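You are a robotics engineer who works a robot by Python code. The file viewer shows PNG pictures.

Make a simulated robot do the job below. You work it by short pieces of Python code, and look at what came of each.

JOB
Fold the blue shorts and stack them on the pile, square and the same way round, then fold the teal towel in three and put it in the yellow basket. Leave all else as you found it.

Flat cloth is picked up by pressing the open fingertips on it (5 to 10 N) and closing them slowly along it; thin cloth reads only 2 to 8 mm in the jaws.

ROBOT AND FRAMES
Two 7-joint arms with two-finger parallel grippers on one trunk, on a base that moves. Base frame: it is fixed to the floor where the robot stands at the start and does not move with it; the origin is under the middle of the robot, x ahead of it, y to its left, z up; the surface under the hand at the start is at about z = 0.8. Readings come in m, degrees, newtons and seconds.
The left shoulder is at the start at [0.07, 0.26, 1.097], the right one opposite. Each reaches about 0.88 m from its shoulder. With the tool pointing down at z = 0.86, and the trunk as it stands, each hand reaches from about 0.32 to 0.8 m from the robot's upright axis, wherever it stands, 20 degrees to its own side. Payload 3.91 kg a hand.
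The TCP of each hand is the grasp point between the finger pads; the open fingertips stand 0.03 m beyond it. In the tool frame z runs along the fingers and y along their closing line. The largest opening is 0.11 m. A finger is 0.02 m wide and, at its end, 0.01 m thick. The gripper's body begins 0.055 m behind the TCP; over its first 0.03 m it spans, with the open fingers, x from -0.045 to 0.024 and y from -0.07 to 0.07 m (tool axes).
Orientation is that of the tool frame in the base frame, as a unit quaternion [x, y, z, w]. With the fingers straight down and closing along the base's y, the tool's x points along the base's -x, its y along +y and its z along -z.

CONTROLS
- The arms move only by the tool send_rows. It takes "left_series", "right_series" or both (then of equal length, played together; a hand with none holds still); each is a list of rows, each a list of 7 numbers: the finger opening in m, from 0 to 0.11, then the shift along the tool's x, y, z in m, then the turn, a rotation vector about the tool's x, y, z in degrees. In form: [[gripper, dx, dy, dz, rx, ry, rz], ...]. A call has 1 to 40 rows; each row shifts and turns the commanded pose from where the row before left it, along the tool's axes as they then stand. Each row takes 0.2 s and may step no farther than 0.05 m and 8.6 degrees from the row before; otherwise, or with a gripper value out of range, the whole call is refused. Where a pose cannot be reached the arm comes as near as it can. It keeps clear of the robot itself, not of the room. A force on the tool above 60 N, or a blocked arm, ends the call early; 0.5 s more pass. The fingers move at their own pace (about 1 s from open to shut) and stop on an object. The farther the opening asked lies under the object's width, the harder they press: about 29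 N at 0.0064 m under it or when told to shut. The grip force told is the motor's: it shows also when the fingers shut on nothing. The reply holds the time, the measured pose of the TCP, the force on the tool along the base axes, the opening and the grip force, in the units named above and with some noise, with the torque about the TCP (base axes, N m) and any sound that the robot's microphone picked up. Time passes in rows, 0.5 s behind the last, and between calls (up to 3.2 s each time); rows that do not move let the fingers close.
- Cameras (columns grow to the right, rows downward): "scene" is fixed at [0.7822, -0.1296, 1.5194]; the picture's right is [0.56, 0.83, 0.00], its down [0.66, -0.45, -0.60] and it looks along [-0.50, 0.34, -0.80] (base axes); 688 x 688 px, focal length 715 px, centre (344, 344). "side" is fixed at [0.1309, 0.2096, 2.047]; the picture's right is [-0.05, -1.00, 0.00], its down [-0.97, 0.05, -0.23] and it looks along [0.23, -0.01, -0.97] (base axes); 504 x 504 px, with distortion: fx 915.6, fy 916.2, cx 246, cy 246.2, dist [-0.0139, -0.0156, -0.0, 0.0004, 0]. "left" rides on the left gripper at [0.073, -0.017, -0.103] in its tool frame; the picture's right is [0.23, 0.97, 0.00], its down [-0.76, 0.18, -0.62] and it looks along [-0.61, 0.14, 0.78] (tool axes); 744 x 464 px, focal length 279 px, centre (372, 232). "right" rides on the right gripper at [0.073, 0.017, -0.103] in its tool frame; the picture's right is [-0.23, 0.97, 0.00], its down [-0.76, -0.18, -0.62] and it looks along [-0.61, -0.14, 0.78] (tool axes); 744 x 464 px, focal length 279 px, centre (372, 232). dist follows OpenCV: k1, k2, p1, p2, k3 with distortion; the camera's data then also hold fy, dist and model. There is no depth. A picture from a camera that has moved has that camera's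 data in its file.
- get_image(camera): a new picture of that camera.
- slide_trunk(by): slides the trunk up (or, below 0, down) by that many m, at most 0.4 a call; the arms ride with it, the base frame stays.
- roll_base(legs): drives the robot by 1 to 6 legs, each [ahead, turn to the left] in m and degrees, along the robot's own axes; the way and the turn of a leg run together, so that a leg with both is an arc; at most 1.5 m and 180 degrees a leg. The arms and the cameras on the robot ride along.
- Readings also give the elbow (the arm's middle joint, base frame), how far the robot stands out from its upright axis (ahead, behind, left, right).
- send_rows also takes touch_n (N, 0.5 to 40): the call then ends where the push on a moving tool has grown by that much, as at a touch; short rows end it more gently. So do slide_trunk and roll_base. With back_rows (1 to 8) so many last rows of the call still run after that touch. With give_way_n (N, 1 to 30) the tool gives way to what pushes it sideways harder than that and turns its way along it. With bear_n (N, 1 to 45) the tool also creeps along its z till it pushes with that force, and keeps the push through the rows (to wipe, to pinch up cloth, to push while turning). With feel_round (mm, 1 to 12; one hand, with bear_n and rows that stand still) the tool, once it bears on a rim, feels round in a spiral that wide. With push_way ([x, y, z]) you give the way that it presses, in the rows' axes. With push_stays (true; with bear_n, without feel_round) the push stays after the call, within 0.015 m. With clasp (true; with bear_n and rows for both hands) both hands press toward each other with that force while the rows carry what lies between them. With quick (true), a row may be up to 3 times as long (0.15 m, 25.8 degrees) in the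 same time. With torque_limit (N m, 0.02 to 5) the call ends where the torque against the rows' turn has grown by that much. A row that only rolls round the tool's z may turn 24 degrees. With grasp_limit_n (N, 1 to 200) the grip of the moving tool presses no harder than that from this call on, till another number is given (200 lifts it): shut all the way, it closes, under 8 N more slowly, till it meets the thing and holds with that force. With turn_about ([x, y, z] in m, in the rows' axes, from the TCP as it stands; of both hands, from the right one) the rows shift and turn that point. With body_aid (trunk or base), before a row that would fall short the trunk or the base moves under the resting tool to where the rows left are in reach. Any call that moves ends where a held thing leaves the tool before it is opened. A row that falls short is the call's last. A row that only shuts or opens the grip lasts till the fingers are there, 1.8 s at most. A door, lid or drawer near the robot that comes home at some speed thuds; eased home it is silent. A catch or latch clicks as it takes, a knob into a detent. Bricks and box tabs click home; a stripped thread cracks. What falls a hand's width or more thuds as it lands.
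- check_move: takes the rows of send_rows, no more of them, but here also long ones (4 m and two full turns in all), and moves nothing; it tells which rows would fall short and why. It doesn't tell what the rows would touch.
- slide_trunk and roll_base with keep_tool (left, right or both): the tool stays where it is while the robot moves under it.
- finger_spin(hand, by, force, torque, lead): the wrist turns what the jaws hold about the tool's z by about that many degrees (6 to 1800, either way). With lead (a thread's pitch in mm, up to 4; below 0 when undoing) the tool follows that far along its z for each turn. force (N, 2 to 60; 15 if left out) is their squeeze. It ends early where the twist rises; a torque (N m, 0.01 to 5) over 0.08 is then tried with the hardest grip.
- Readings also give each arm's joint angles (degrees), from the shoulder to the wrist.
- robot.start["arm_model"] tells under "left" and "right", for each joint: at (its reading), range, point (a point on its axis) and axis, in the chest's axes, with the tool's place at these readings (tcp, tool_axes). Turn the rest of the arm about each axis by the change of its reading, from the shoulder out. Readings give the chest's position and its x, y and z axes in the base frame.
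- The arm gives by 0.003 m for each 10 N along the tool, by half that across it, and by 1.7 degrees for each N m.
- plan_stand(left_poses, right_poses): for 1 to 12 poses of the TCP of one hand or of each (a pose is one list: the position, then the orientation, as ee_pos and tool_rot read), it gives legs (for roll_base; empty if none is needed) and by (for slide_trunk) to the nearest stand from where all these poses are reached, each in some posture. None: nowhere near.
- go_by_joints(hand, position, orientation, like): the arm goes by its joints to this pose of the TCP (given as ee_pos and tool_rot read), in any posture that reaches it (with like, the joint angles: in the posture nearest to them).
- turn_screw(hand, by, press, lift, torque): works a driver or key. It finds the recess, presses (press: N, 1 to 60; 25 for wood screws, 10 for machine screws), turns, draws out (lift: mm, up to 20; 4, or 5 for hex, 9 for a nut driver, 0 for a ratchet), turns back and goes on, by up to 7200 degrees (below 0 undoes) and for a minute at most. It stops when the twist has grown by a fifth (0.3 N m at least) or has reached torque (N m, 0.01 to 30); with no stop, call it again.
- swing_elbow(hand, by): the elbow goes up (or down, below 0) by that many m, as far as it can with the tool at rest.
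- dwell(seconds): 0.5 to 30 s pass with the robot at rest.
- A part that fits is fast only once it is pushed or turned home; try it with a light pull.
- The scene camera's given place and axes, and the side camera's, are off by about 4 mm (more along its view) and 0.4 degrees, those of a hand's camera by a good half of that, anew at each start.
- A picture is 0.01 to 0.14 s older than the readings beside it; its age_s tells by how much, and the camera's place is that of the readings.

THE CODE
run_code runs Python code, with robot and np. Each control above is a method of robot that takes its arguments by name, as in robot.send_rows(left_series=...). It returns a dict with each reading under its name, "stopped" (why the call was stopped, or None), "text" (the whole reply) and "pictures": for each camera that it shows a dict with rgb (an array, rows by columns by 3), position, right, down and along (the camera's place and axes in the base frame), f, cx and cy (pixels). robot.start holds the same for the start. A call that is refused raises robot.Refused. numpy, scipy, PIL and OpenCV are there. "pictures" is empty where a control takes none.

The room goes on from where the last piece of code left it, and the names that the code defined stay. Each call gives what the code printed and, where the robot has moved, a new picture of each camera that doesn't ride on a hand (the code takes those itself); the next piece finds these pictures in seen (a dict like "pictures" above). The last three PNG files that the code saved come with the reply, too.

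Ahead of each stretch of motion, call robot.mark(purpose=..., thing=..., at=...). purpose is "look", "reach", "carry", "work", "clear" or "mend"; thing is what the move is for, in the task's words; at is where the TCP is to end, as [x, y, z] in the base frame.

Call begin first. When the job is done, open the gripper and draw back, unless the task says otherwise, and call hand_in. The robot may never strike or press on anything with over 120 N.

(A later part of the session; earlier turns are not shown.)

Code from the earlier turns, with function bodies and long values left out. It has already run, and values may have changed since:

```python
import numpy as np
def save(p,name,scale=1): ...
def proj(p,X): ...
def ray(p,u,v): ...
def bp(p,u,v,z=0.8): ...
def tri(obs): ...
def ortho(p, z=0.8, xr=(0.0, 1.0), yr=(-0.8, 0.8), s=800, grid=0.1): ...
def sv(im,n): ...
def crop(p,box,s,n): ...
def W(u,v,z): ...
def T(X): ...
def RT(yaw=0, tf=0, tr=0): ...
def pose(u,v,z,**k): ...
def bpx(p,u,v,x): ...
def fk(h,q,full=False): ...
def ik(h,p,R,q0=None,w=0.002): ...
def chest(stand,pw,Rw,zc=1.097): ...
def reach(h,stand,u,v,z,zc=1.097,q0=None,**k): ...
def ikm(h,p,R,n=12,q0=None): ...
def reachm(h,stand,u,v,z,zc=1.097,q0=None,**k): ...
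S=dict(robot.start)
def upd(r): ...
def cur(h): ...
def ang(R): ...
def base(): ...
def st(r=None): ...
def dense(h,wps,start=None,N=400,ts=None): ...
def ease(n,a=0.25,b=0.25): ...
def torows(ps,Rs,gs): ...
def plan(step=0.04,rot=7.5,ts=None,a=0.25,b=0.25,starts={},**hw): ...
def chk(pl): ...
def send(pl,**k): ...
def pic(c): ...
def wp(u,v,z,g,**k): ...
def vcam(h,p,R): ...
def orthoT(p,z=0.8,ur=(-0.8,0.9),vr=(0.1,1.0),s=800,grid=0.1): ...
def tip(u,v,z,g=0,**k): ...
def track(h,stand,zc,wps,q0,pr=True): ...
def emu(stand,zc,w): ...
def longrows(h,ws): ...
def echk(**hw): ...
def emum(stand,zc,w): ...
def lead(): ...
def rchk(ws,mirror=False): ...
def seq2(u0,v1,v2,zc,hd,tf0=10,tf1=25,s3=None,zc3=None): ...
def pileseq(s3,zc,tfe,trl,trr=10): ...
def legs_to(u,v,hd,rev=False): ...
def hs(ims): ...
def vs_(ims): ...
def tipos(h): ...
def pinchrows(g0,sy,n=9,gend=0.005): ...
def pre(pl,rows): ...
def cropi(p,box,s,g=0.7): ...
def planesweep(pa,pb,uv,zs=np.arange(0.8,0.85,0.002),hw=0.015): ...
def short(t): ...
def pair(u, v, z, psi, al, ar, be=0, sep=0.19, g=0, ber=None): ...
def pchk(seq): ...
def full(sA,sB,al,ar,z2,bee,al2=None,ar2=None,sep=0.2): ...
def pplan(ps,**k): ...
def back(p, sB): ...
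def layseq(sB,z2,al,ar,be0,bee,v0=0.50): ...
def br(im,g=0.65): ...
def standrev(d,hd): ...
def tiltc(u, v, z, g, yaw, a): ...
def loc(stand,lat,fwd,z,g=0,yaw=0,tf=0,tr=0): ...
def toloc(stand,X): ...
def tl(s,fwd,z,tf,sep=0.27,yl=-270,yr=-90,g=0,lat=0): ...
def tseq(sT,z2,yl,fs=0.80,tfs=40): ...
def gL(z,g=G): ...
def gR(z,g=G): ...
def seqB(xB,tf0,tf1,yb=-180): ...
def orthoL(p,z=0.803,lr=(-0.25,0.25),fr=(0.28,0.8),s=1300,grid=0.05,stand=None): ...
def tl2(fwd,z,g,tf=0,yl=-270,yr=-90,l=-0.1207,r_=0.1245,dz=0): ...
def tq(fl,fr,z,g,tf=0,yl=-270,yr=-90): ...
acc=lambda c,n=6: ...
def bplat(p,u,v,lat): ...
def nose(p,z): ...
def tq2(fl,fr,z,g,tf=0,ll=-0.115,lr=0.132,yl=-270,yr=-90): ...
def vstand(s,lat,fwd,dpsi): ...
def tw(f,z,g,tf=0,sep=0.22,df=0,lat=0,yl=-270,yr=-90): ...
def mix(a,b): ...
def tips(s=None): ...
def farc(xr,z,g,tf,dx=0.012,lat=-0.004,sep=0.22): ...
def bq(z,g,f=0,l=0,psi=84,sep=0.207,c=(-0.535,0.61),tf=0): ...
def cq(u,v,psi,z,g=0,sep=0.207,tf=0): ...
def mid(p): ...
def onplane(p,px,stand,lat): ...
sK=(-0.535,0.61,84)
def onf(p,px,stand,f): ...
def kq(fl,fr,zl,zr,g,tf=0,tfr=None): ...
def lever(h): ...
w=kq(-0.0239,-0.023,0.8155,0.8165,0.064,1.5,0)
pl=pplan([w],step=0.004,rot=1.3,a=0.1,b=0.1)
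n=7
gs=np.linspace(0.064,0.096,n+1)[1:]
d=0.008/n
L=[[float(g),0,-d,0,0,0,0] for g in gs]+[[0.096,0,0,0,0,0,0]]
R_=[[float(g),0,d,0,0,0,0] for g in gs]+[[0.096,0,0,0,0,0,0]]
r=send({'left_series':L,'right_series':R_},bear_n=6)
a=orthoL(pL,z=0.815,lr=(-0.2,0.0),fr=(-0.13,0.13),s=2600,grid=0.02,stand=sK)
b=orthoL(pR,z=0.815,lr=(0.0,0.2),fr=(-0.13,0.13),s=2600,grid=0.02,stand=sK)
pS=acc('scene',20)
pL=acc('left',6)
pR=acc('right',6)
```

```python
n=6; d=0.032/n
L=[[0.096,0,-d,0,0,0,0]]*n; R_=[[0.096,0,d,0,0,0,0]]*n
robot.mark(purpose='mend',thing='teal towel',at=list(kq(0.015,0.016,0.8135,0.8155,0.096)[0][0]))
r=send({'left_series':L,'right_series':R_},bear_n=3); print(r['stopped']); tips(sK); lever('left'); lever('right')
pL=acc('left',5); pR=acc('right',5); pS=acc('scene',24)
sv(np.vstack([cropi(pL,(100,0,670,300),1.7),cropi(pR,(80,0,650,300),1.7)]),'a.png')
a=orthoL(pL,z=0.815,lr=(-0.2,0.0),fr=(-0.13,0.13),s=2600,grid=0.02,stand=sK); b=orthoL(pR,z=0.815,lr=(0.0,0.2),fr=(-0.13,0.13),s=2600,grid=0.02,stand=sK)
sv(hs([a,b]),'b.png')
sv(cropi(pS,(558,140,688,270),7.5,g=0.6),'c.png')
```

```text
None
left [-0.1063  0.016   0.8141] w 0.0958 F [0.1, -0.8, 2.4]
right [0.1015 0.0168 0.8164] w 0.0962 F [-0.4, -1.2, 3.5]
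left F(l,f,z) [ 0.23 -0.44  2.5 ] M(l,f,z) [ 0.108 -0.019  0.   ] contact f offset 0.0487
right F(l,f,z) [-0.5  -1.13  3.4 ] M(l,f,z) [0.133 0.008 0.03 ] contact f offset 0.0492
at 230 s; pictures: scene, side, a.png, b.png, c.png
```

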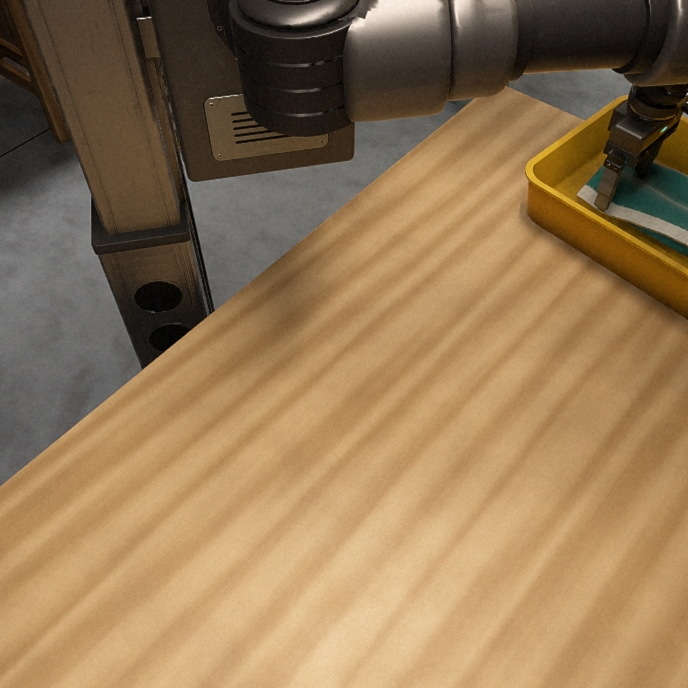

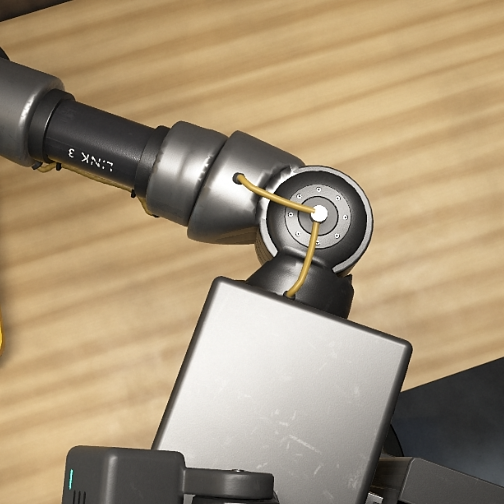

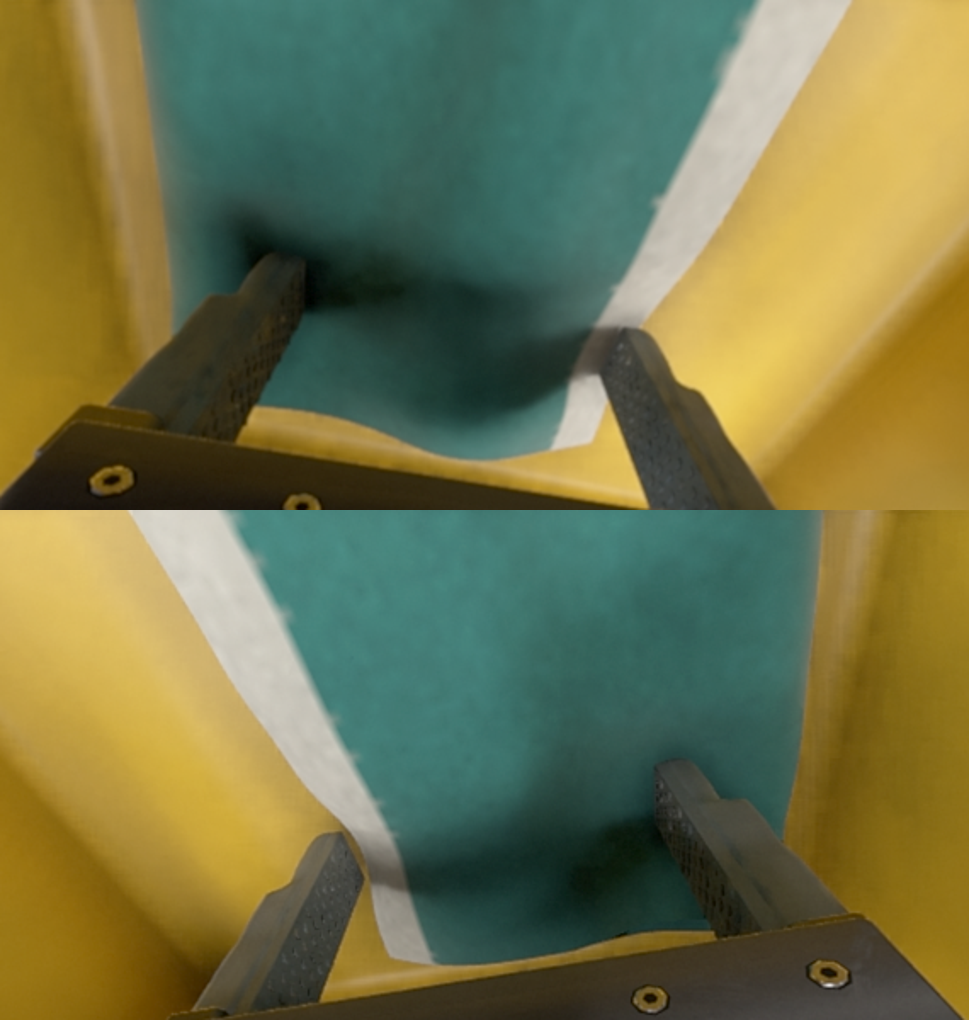

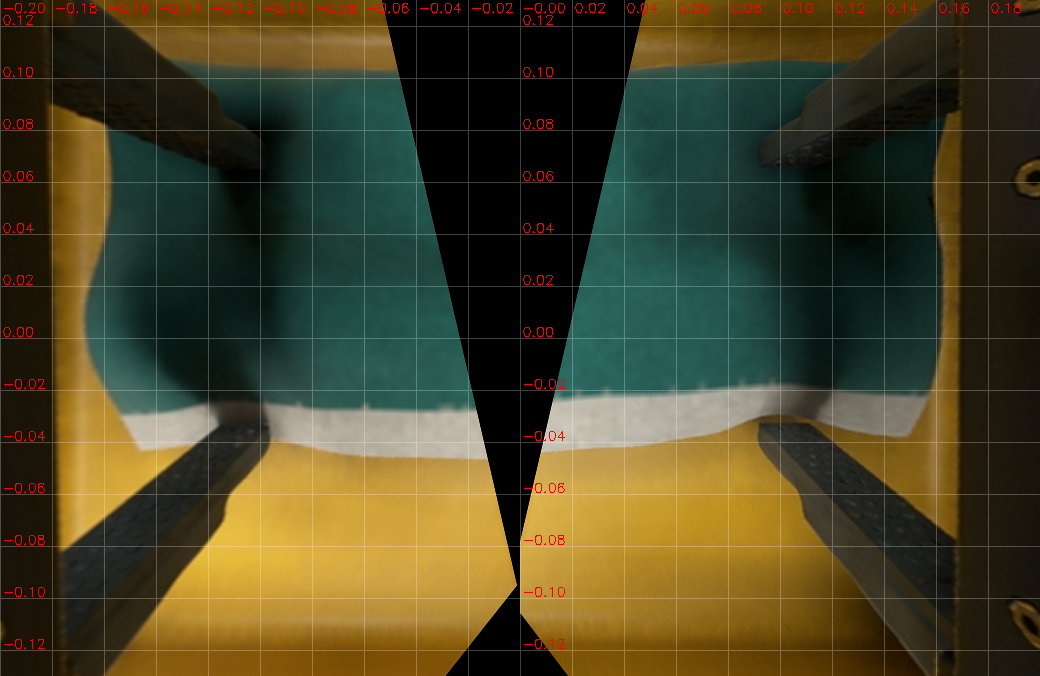

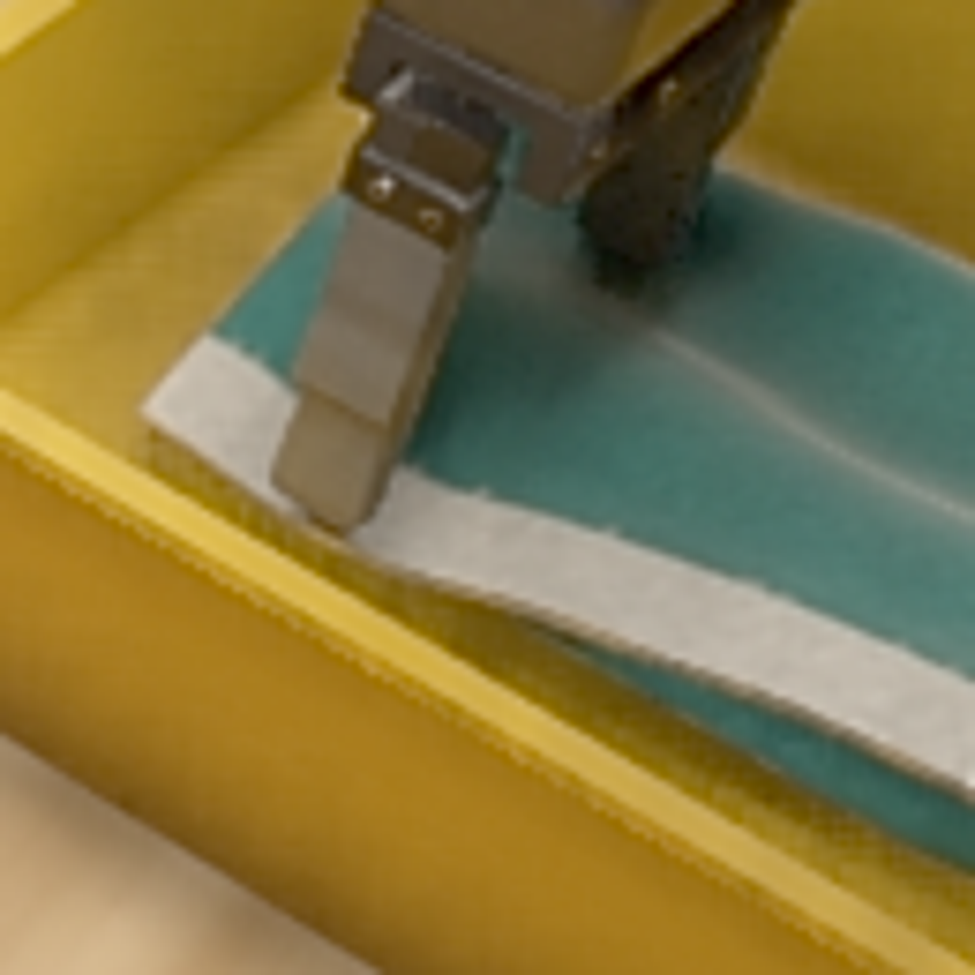

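```python
def sc(x,y): return (558+x/7.5+2.3,140+y/7.5-2)
for nm,px in [('teal low mid',sc(970,868)),('teal low 2',sc(760,752)),('teal low 3',sc(545,628)),('B edge mid',sc(970,790)),('B edge 2',sc(760,690)),('B edge L',sc(145,410)),('stripe inner mid',sc(970,682)),('hump',sc(970,525))]:
    print(nm,[np.round(toloc(sK,bp(pS,*px,z=z)),3) for z in (0.805,0.812,0.825,0.835)])
# stereo of the white edge in the middle from both hand cameras and the scene camera
def edge_f(p,z,l):
    fs=np.linspace(-0.07,0.0,281); X=np.array([loc(sK,l,f,z)[0]-np.array([0,0,0.03]) for f in fs]); uv,_=proj(p,X)
    from scipy.ndimage import map_coordinates as mc
    b=mc(p['rgb'][...,2].astype(float),[uv[:,1],uv[:,0]],order=1); r_=mc(p['rgb'][...,0].astype(float),[uv[:,1],uv[:,0]],order=1)
    return fs[np.argmax(np.gradient(b))],fs[np.argmin(np.gradient(r_))]
for z in (0.815,0.825,0.835):
    print(z,[np.round(edge_f(pL,z,l),4) for l in (-0.07,-0.04)],[np.round(edge_f(pR,z,l),4) for l in (0.035,0.06)])
sv(cropi(pS,(608,190,688,280),11,g=0.5),'a.png')
```

```text
teal low mid [array([ 0.028, -0.029,  0.805]), array([ 0.03 , -0.037,  0.812]), array([ 0.033, -0.052,  0.825]), array([ 0.035, -0.064,  0.835])]
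teal low 2 [array([-0.015, -0.03 ,  0.805]), array([-0.013, -0.038,  0.812]), array([-0.009, -0.053,  0.825]), array([-0.006, -0.065,  0.835])]
teal low 3 [array([-0.061, -0.03 ,  0.805]), array([-0.059, -0.038,  0.812]), array([-0.054, -0.053,  0.825]), array([-0.05 , -0.065,  0.835])]
B edge mid [array([ 0.018, -0.011,  0.805]), array([ 0.02 , -0.019,  0.812]), array([ 0.023, -0.035,  0.825]), array([ 0.025, -0.046,  0.835])]
B edge 2 [array([-0.024, -0.016,  0.805]), array([-0.021, -0.024,  0.812]), array([-0.017, -0.039,  0.825]), array([-0.014, -0.051,  0.835])]
B edge L [array([-0.15 , -0.034,  0.805]), array([-0.147, -0.042,  0.812]), array([-0.141, -0.057,  0.825]), array([-0.136, -0.068,  0.835])]
stripe inner mid [array([0.003, 0.015, 0.805]), array([0.005, 0.007, 0.812]), array([ 0.008, -0.009,  0.825]), array([ 0.011, -0.022,  0.835])]
hump [array([-0.02 ,  0.054,  0.805]), array([-0.018,  0.045,  0.812]), array([-0.014,  0.029,  0.825]), array([-0.011,  0.016,  0.835])]
0.815 [array([-0.0443, -0.0278]), array([-0.046 , -0.0278])] [array([-0.0423, -0.0215]), array([-0.039, -0.022])]
0.825 [array([-0.0385, -0.0233]), array([-0.0403, -0.0235])] [array([-0.0365, -0.0173]), array([-0.0335, -0.0168])]
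0.835 [array([-0.0323, -0.019 ]), array([-0.0345, -0.0193])] [array([-0.031 , -0.0135]), array([-0.0278, -0.013 ])]
at 230 s; pictures: a.png
```

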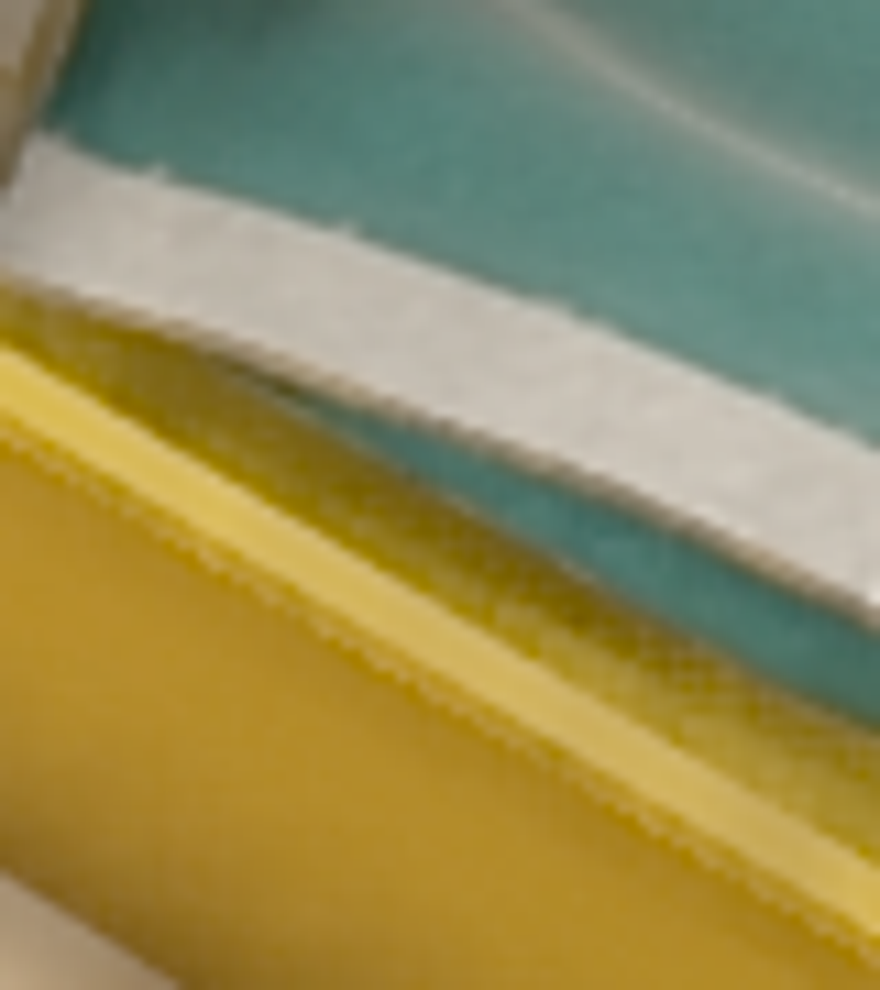

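```python
def kq(fl,fr,zl,zr,g,tf=0,tfr=None,ll=-0.102,lr=0.098):
    return (loc(sK,ll,fl,zl,g,-270,tf),loc(sK,lr,fr,zr,g,-90,tf if tfr is None else tfr))
w1=kq(0.014,0.015,0.842,0.843,0.094,0.5,0,-0.105,0.101)
w2=kq(0.009,0.012,0.856,0.856,0.06,0,0,-0.103,0.099)
w3=kq(0.005,0.009,0.852,0.852,0.03)
pl=pplan([w1,w2,w3],ts=[0,3,5,7],step=0.012,rot=5,a=0.1,b=0.1)
r=chk(pl)
if 'every row' in r['text']:
    robot.mark(purpose='mend',thing='teal towel',at=list(w3[0][0]))
    r=send(pl); print(r['stopped']); tips(sK)
    pL=acc('left',5); pR=acc('right',5); pS=acc('scene',16)
    sv(np.vstack([cropi(pL,(100,0,670,300),1.7),cropi(pR,(80,0,650,300),1.7)]),'a.png')
    a=orthoL(pL,z=0.82,lr=(-0.2,0.0),fr=(-0.13,0.13),s=2600,grid=0.02,stand=sK); b=orthoL(pR,z=0.82,lr=(0.0,0.2),fr=(-0.13,0.13),s=2600,grid=0.02,stand=sK)
    sv(hs([a,b]),'b.png')
    sv(cropi(pS,(558,140,688,270),7.5,g=0.6),'c.png')
```

```text
6 rows: every row is in reach
None
left [-0.1009  0.0056  0.8513] w 0.0302 F [-0.3, -0.2, 0.2]
right [0.098  0.0094 0.8498] w 0.03 F [-0.2, 0.2, -0.1]
at 232 s; pictures: scene, side, a.png, b.png, c.png
```

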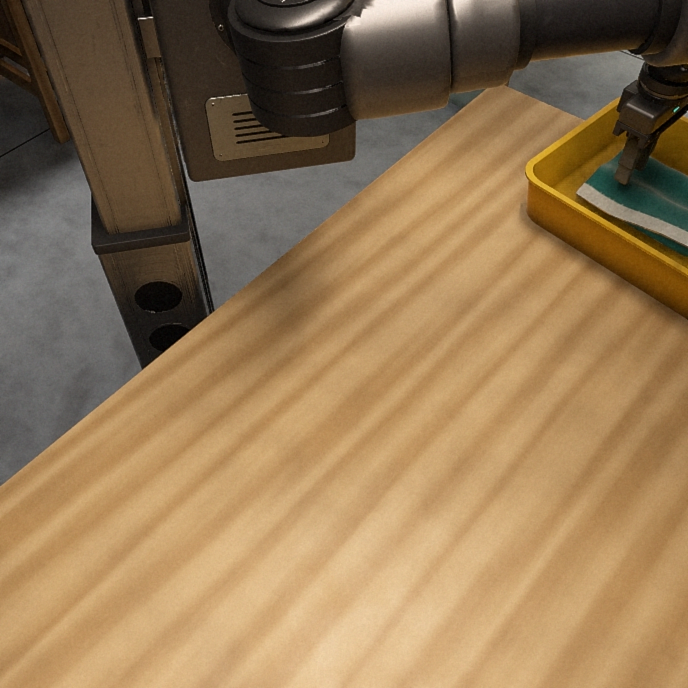

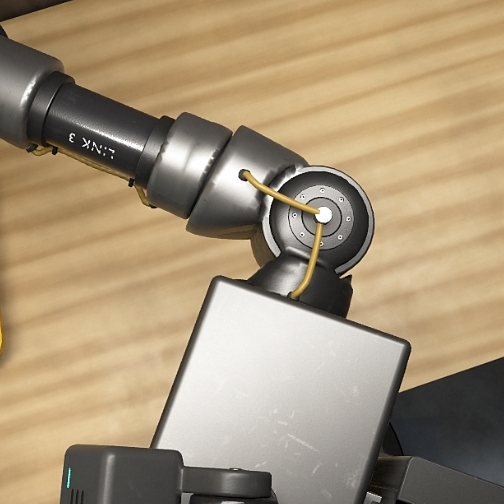

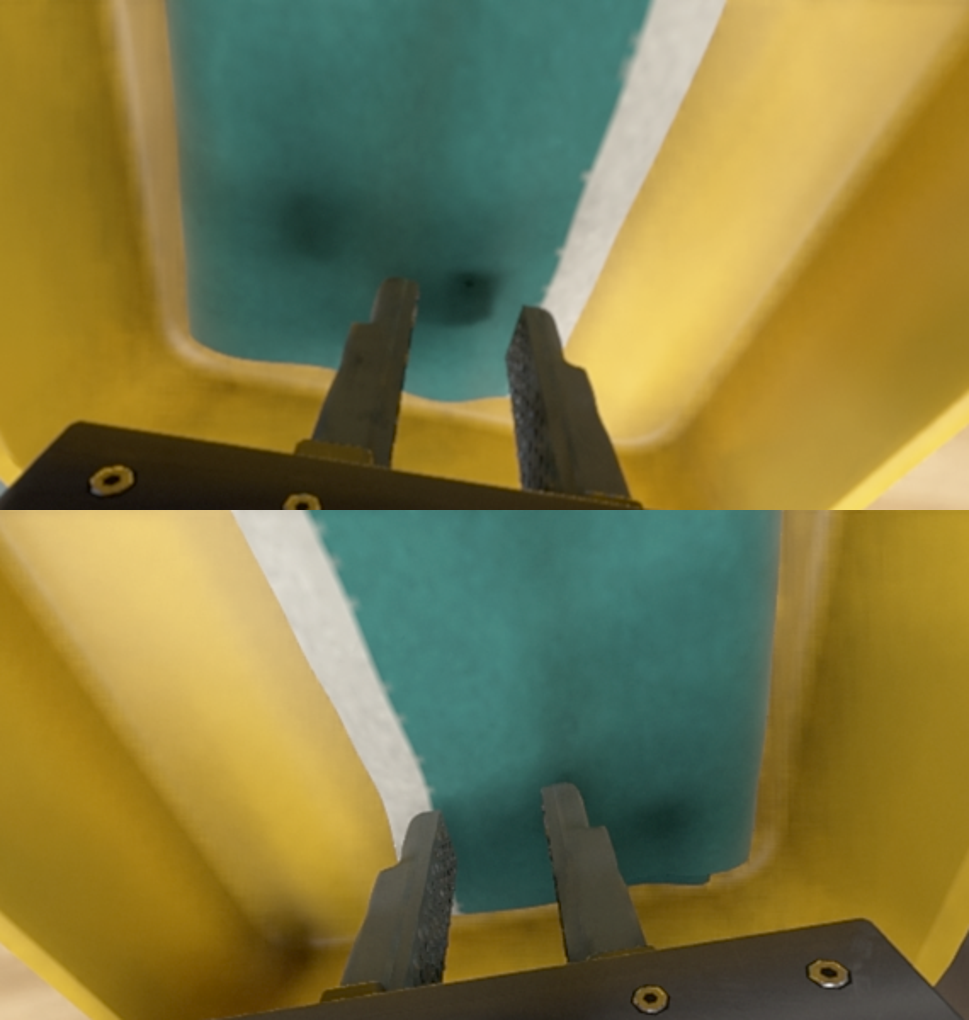

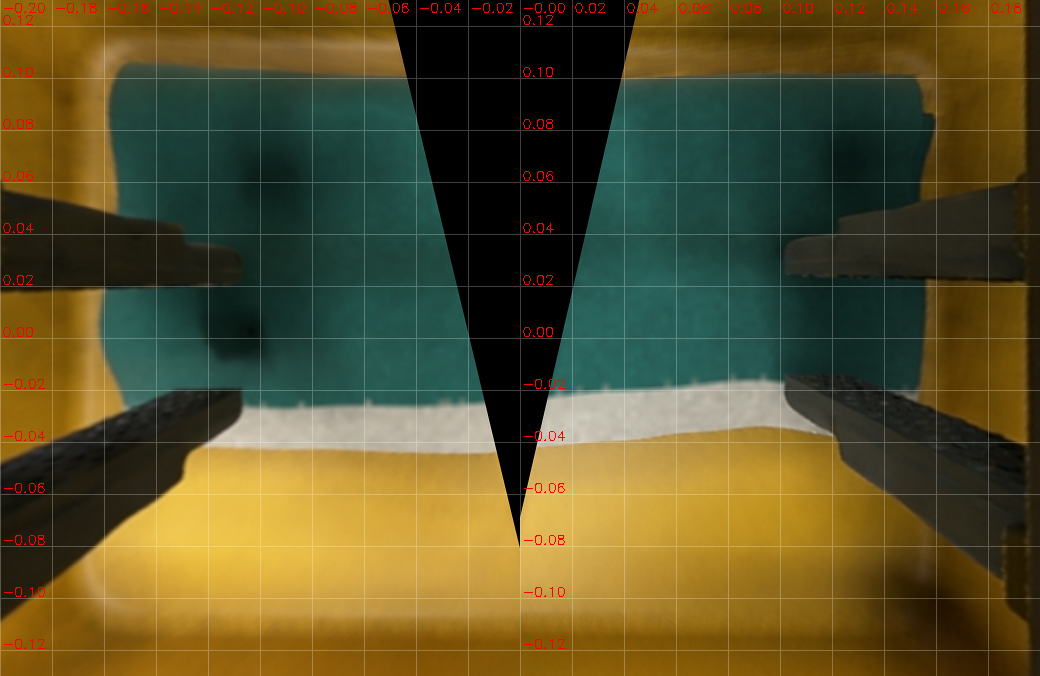

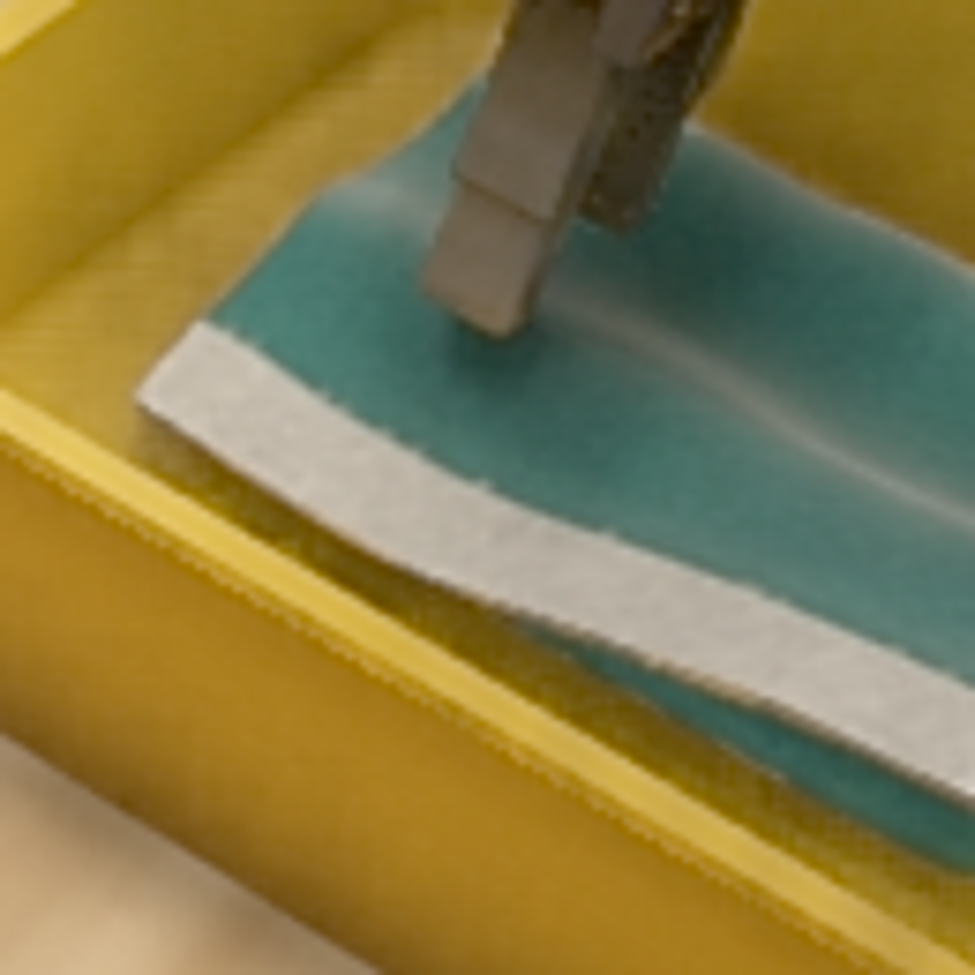

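```python
w=kq(0.009,0.012,0.8185,0.8195,0.03)
pl=pplan([w],step=0.008,rot=5,a=0.1,b=0.3)
robot.mark(purpose='mend',thing='teal towel',at=list(w[0][0]))
r=send(pl); tips(sK); lever('left'); lever('right')
still=[[0.03,0,0,0,0,0,0]]*5
r=send({'left_series':still,'right_series':still},bear_n=7); tips(sK); lever('left'); lever('right')
pL=acc('left',5); pR=acc('right',5); pS=acc('scene',16)
sv(np.vstack([cropi(pL,(100,0,670,300),1.7),cropi(pR,(80,0,650,300),1.7)]),'a.png')
a=orthoL(pL,z=0.815,lr=(-0.2,0.0),fr=(-0.13,0.13),s=2600,grid=0.02,stand=sK); b=orthoL(pR,z=0.815,lr=(0.0,0.2),fr=(-0.13,0.13),s=2600,grid=0.02,stand=sK)
sv(hs([a,b]),'b.png')
sv(cropi(pS,(558,140,688,270),7.5,g=0.6),'c.png')
```

```text
left [-0.1026  0.0088  0.8195] w 0.0302 F [0.3, -0.3, 2.5]
right [0.098  0.0117 0.8207] w 0.03 F [-0.1, -0.1, 1.7]
left F(l,f,z) [0.51 0.01 2.6 ] M(l,f,z) [-0.008  0.012  0.01 ] contact f offset -0.0033
right F(l,f,z) [-0.02 -0.1   1.6 ] M(l,f,z) [-0.026  0.025  0.   ] contact f offset -0.0145
left [-0.1028  0.0087  0.8169] w 0.0302 F [-0.2, 0.3, 5.6]
right [0.0978 0.0115 0.8177] w 0.03 F [0.1, -0.2, 6.0]
left F(l,f,z) [0.12 0.69 5.7 ] M(l,f,z) [-0.03  -0.056  0.01 ] contact f offset -0.0089
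right F(l,f,z) [ 0.16 -0.23  5.9 ] M(l,f,z) [ 0.008 -0.012 -0.01 ] contact f offset 0.0026
at 235 s; pictures: scene, side, a.png, b.png, c.png
```

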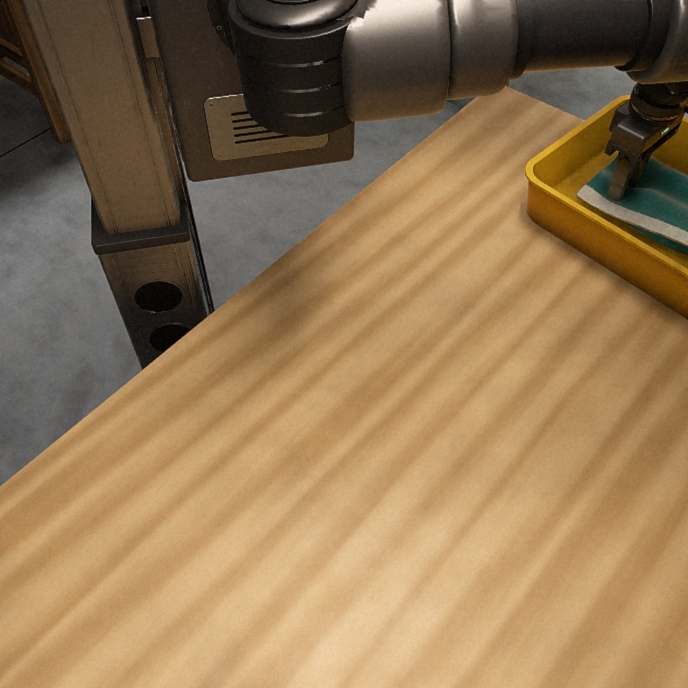

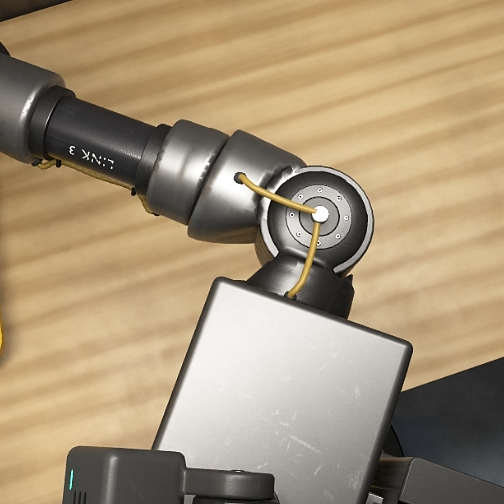

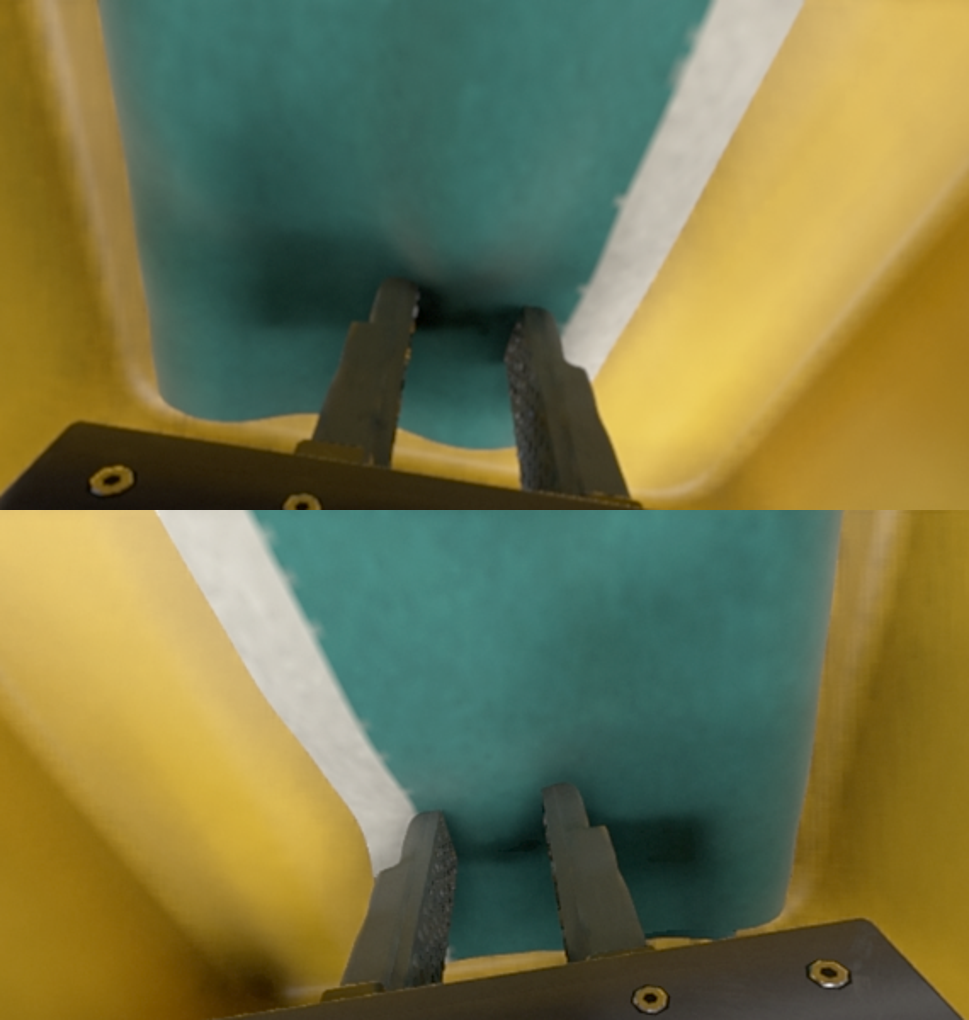

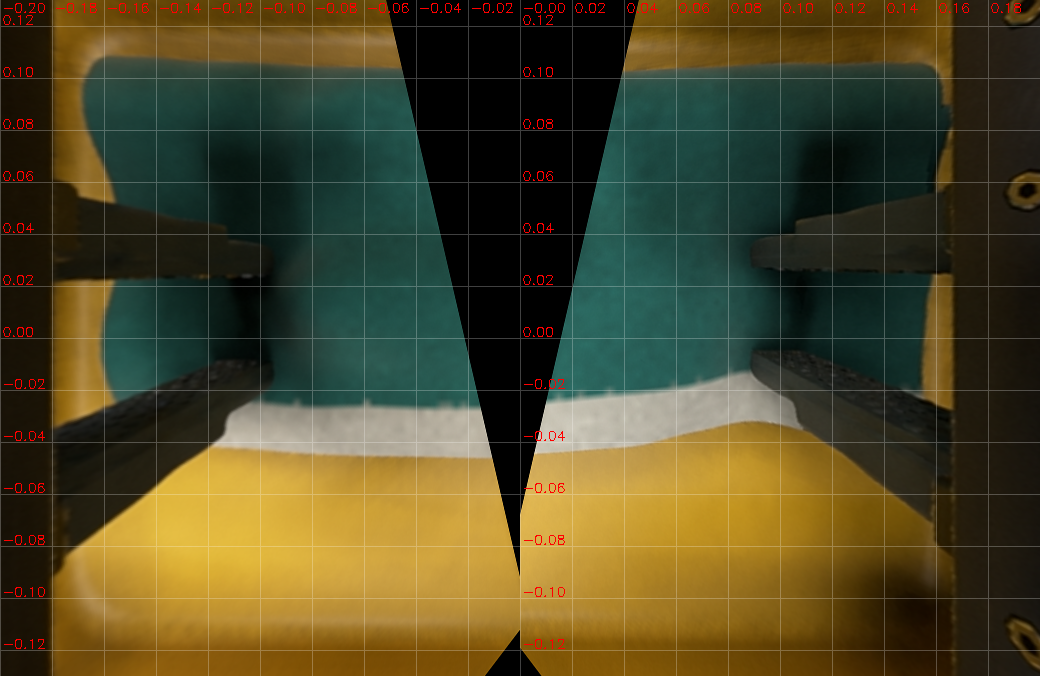

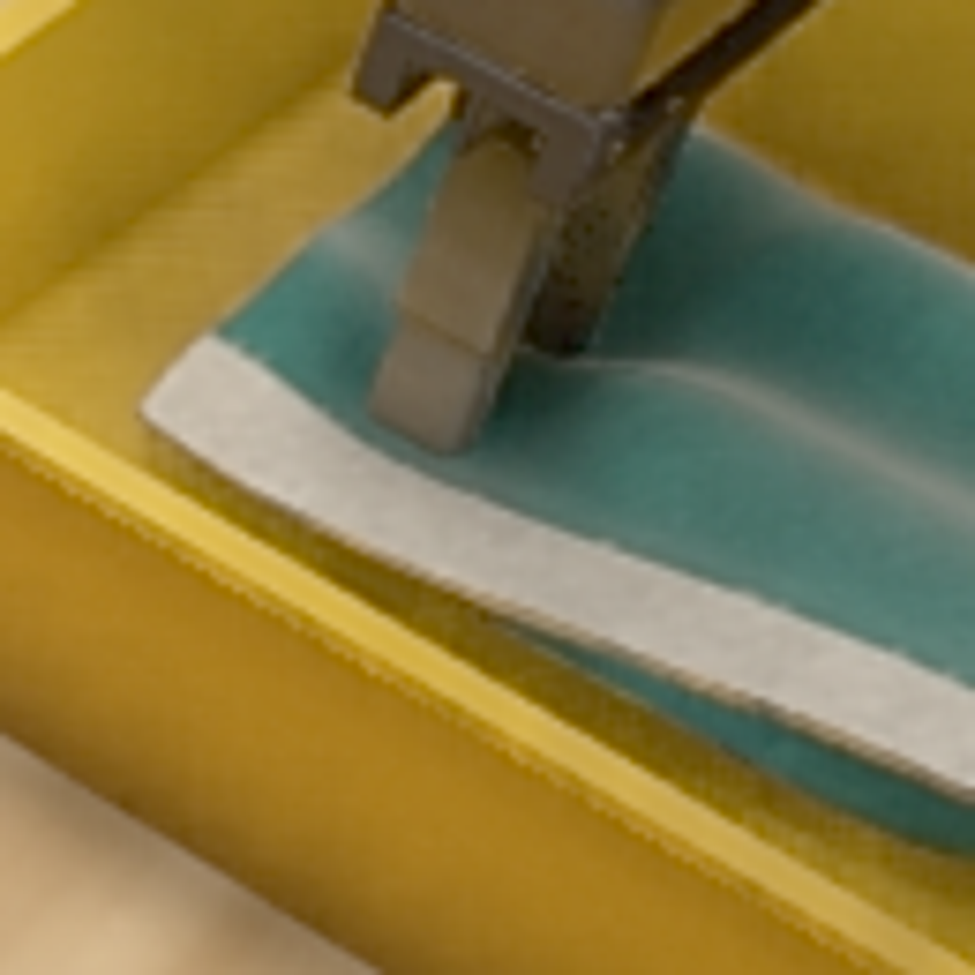

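```python
n=5; gs=np.linspace(0.03,0.05,n+1)[1:]; d=-0.010/n
L=[[float(g),0,-d,0,0,0,0] for g in gs]+[[0.05,0,0,0,0,0,0]]
R_=[[float(g),0,d,0,0,0,0] for g in gs]+[[0.05,0,0,0,0,0,0]]
robot.mark(purpose='mend',thing='teal towel',at=list(kq(-0.001,0.002,0.816,0.817,0.05)[0][0]))
r=send({'left_series':L,'right_series':R_},bear_n=7); print(r['stopped']); tips(sK); lever('left'); lever('right')
pL=acc('left',5); pR=acc('right',5); pS=acc('scene',16)
sv(np.vstack([cropi(pL,(100,0,670,300),1.7),cropi(pR,(80,0,650,300),1.7)]),'a.png')
a=orthoL(pL,z=0.815,lr=(-0.2,0.0),fr=(-0.13,0.13),s=2600,grid=0.02,stand=sK); b=orthoL(pR,z=0.815,lr=(0.0,0.2),fr=(-0.13,0.13),s=2600,grid=0.02,stand=sK)
sv(hs([a,b]),'b.png')
sv(cropi(pS,(558,140,688,270),7.5,g=0.6),'c.png')
```

```text
None
left [-1.026e-01 -2.000e-04  8.142e-01] w 0.0502 F [0.1, 1.2, 5.1]
right [0.0979 0.0039 0.8162] w 0.0502 F [-0.1, 1.5, 5.1]
left F(l,f,z) [0.57 1.53 5.2 ] M(l,f,z) [ 0.02  -0.003  0.   ] contact f offset -0.005
right F(l,f,z) [0.25 1.48 5.  ] M(l,f,z) [0.112 0.001 0.01 ] contact f offset 0.0135
at 236 s; pictures: scene, side, a.png, b.png, c.png
```

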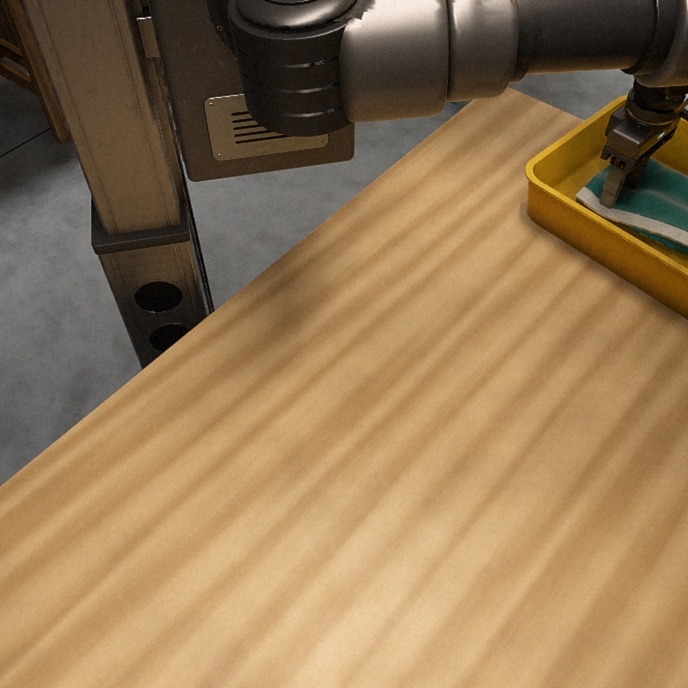

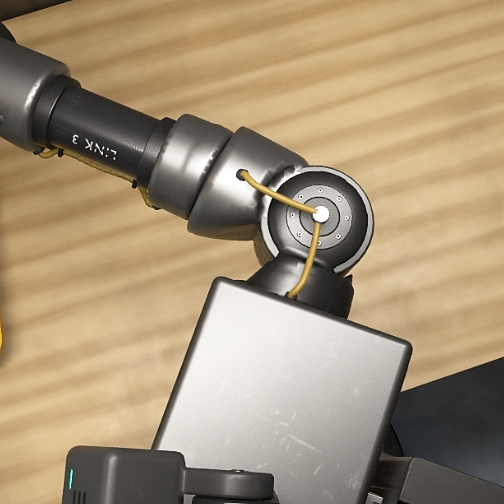

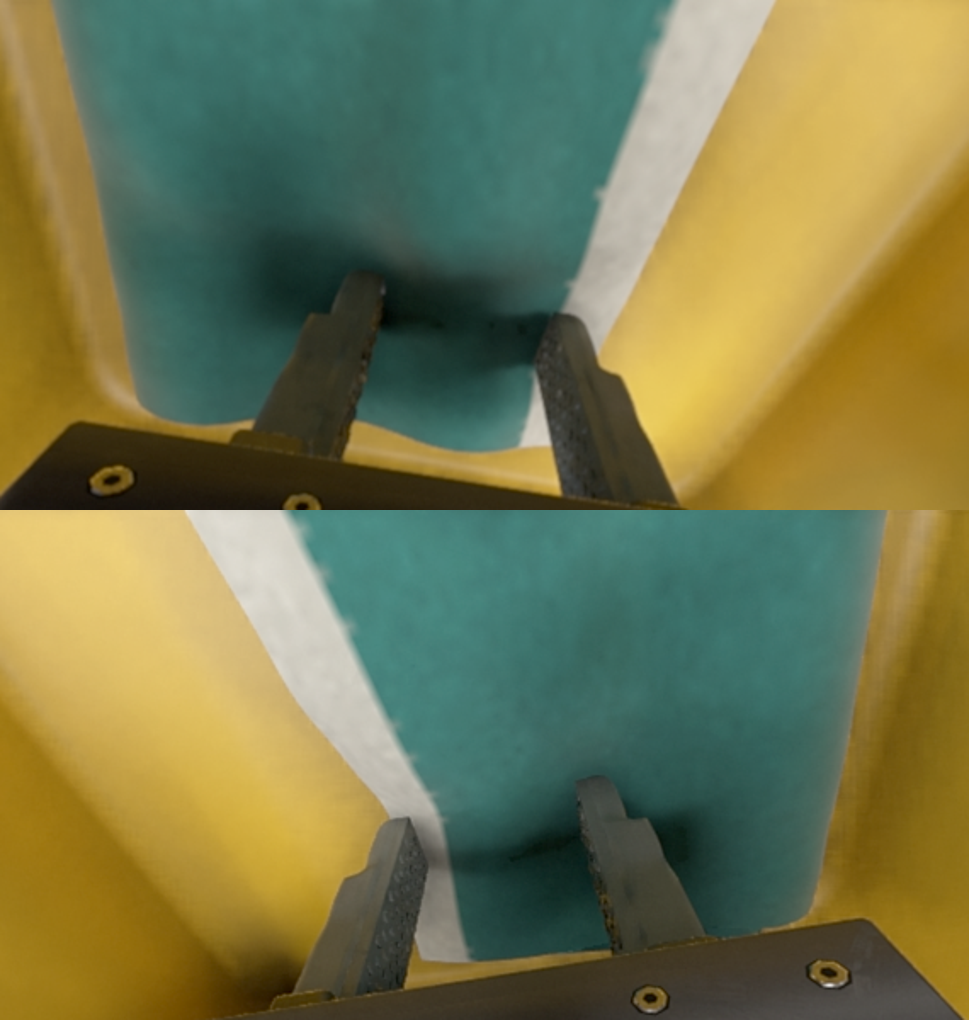

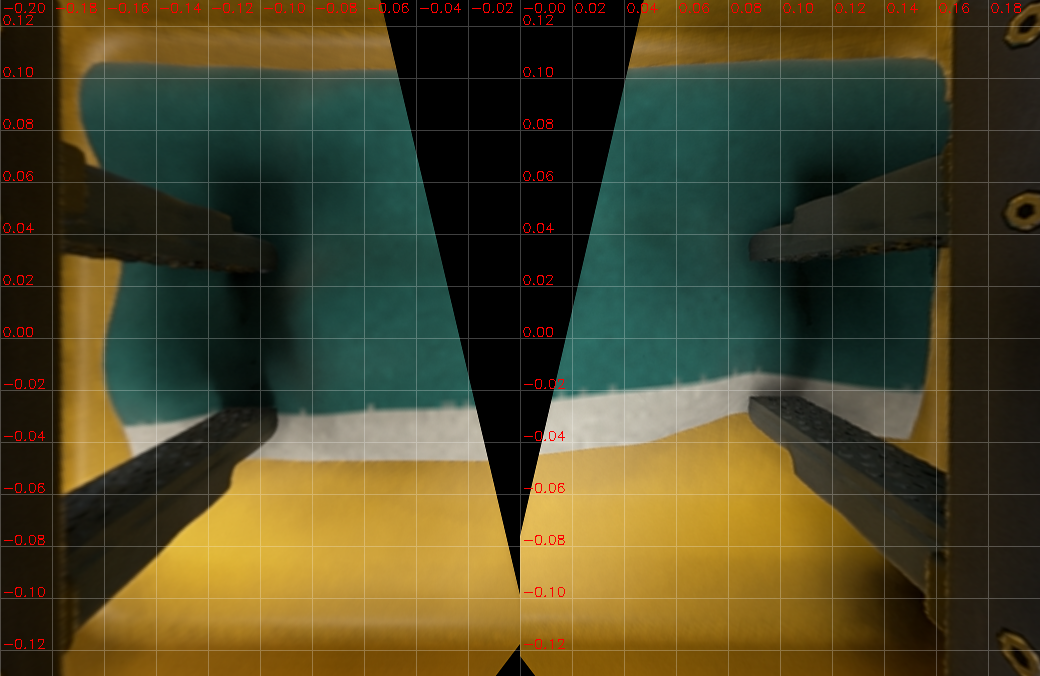

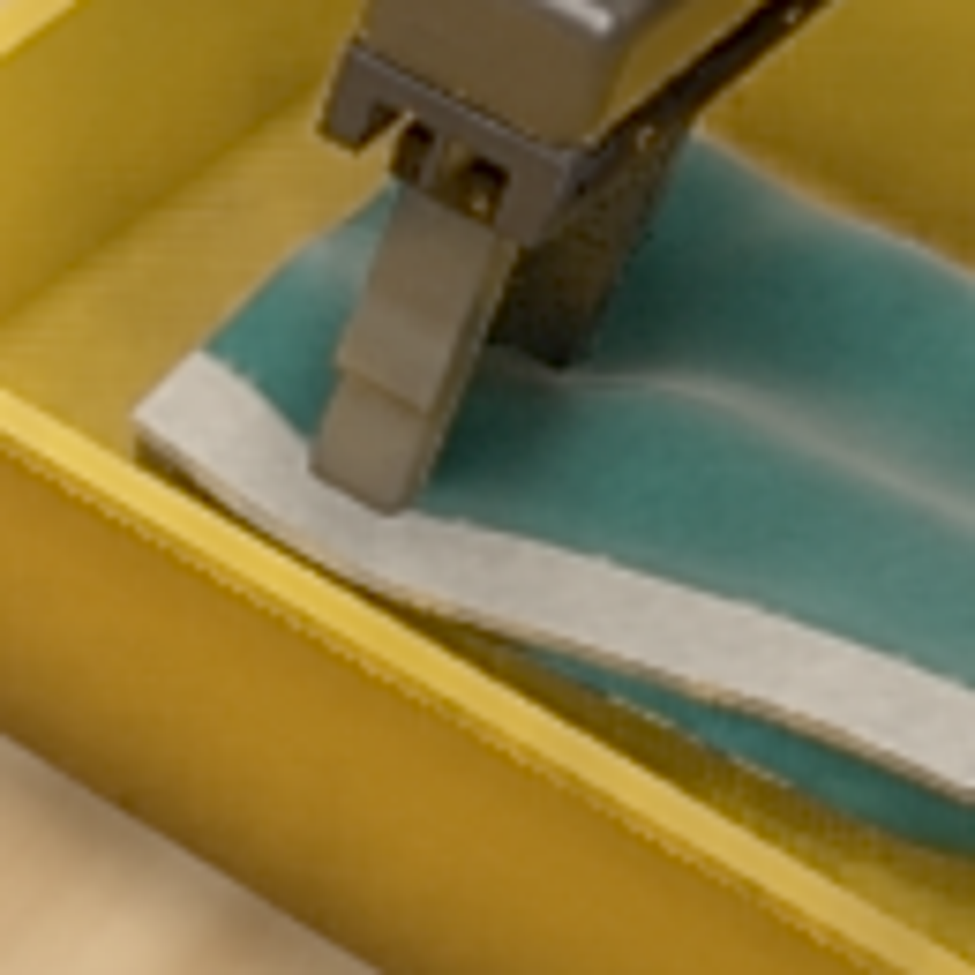

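```python
w1=kq(-0.001,0.003,0.85,0.84,0.05,0,0,-0.104,0.098)
w2=kq(-0.012,0.003,0.94,0.865,0.06,0,0,-0.13,0.098)
pl=pplan([w1,w2],ts=[0,1.2,3],step=0.03,rot=5,a=0.2,b=0.2)
r=chk(pl)
if 'every row' in r['text']:
    robot.mark(purpose='clear',thing='teal towel',at=list(w2[0][0]))
    r=send(pl); print(r['stopped']); tips(sK)
    pL=acc('left',6); pR=acc('right',6); pS=acc('scene',20)
    sv(np.vstack([cropi(pL,(100,0,670,300),1.7),cropi(pR,(80,0,650,300),1.7)]),'a.png')
    a=orthoL(pL,z=0.82,lr=(-0.2,0.0),fr=(-0.13,0.13),s=2600,grid=0.02,stand=sK); b=orthoL(pR,z=0.82,lr=(0.0,0.2),fr=(-0.13,0.13),s=2600,grid=0.02,stand=sK)
    sv(hs([a,b]),'b.png')
    sv(cropi(pS,(558,130,688,270),7.5,g=0.6),'c.png')
```

```text
7 rows: every row is in reach
None
left [-0.1301 -0.0121  0.9381] w 0.0602 F [0.0, 0.1, 0.0]
right [0.0992 0.0015 0.8611] w 0.059 F [-0.2, 0.4, -0.3]
at 238 s; pictures: scene, side, a.png, b.png, c.png
```

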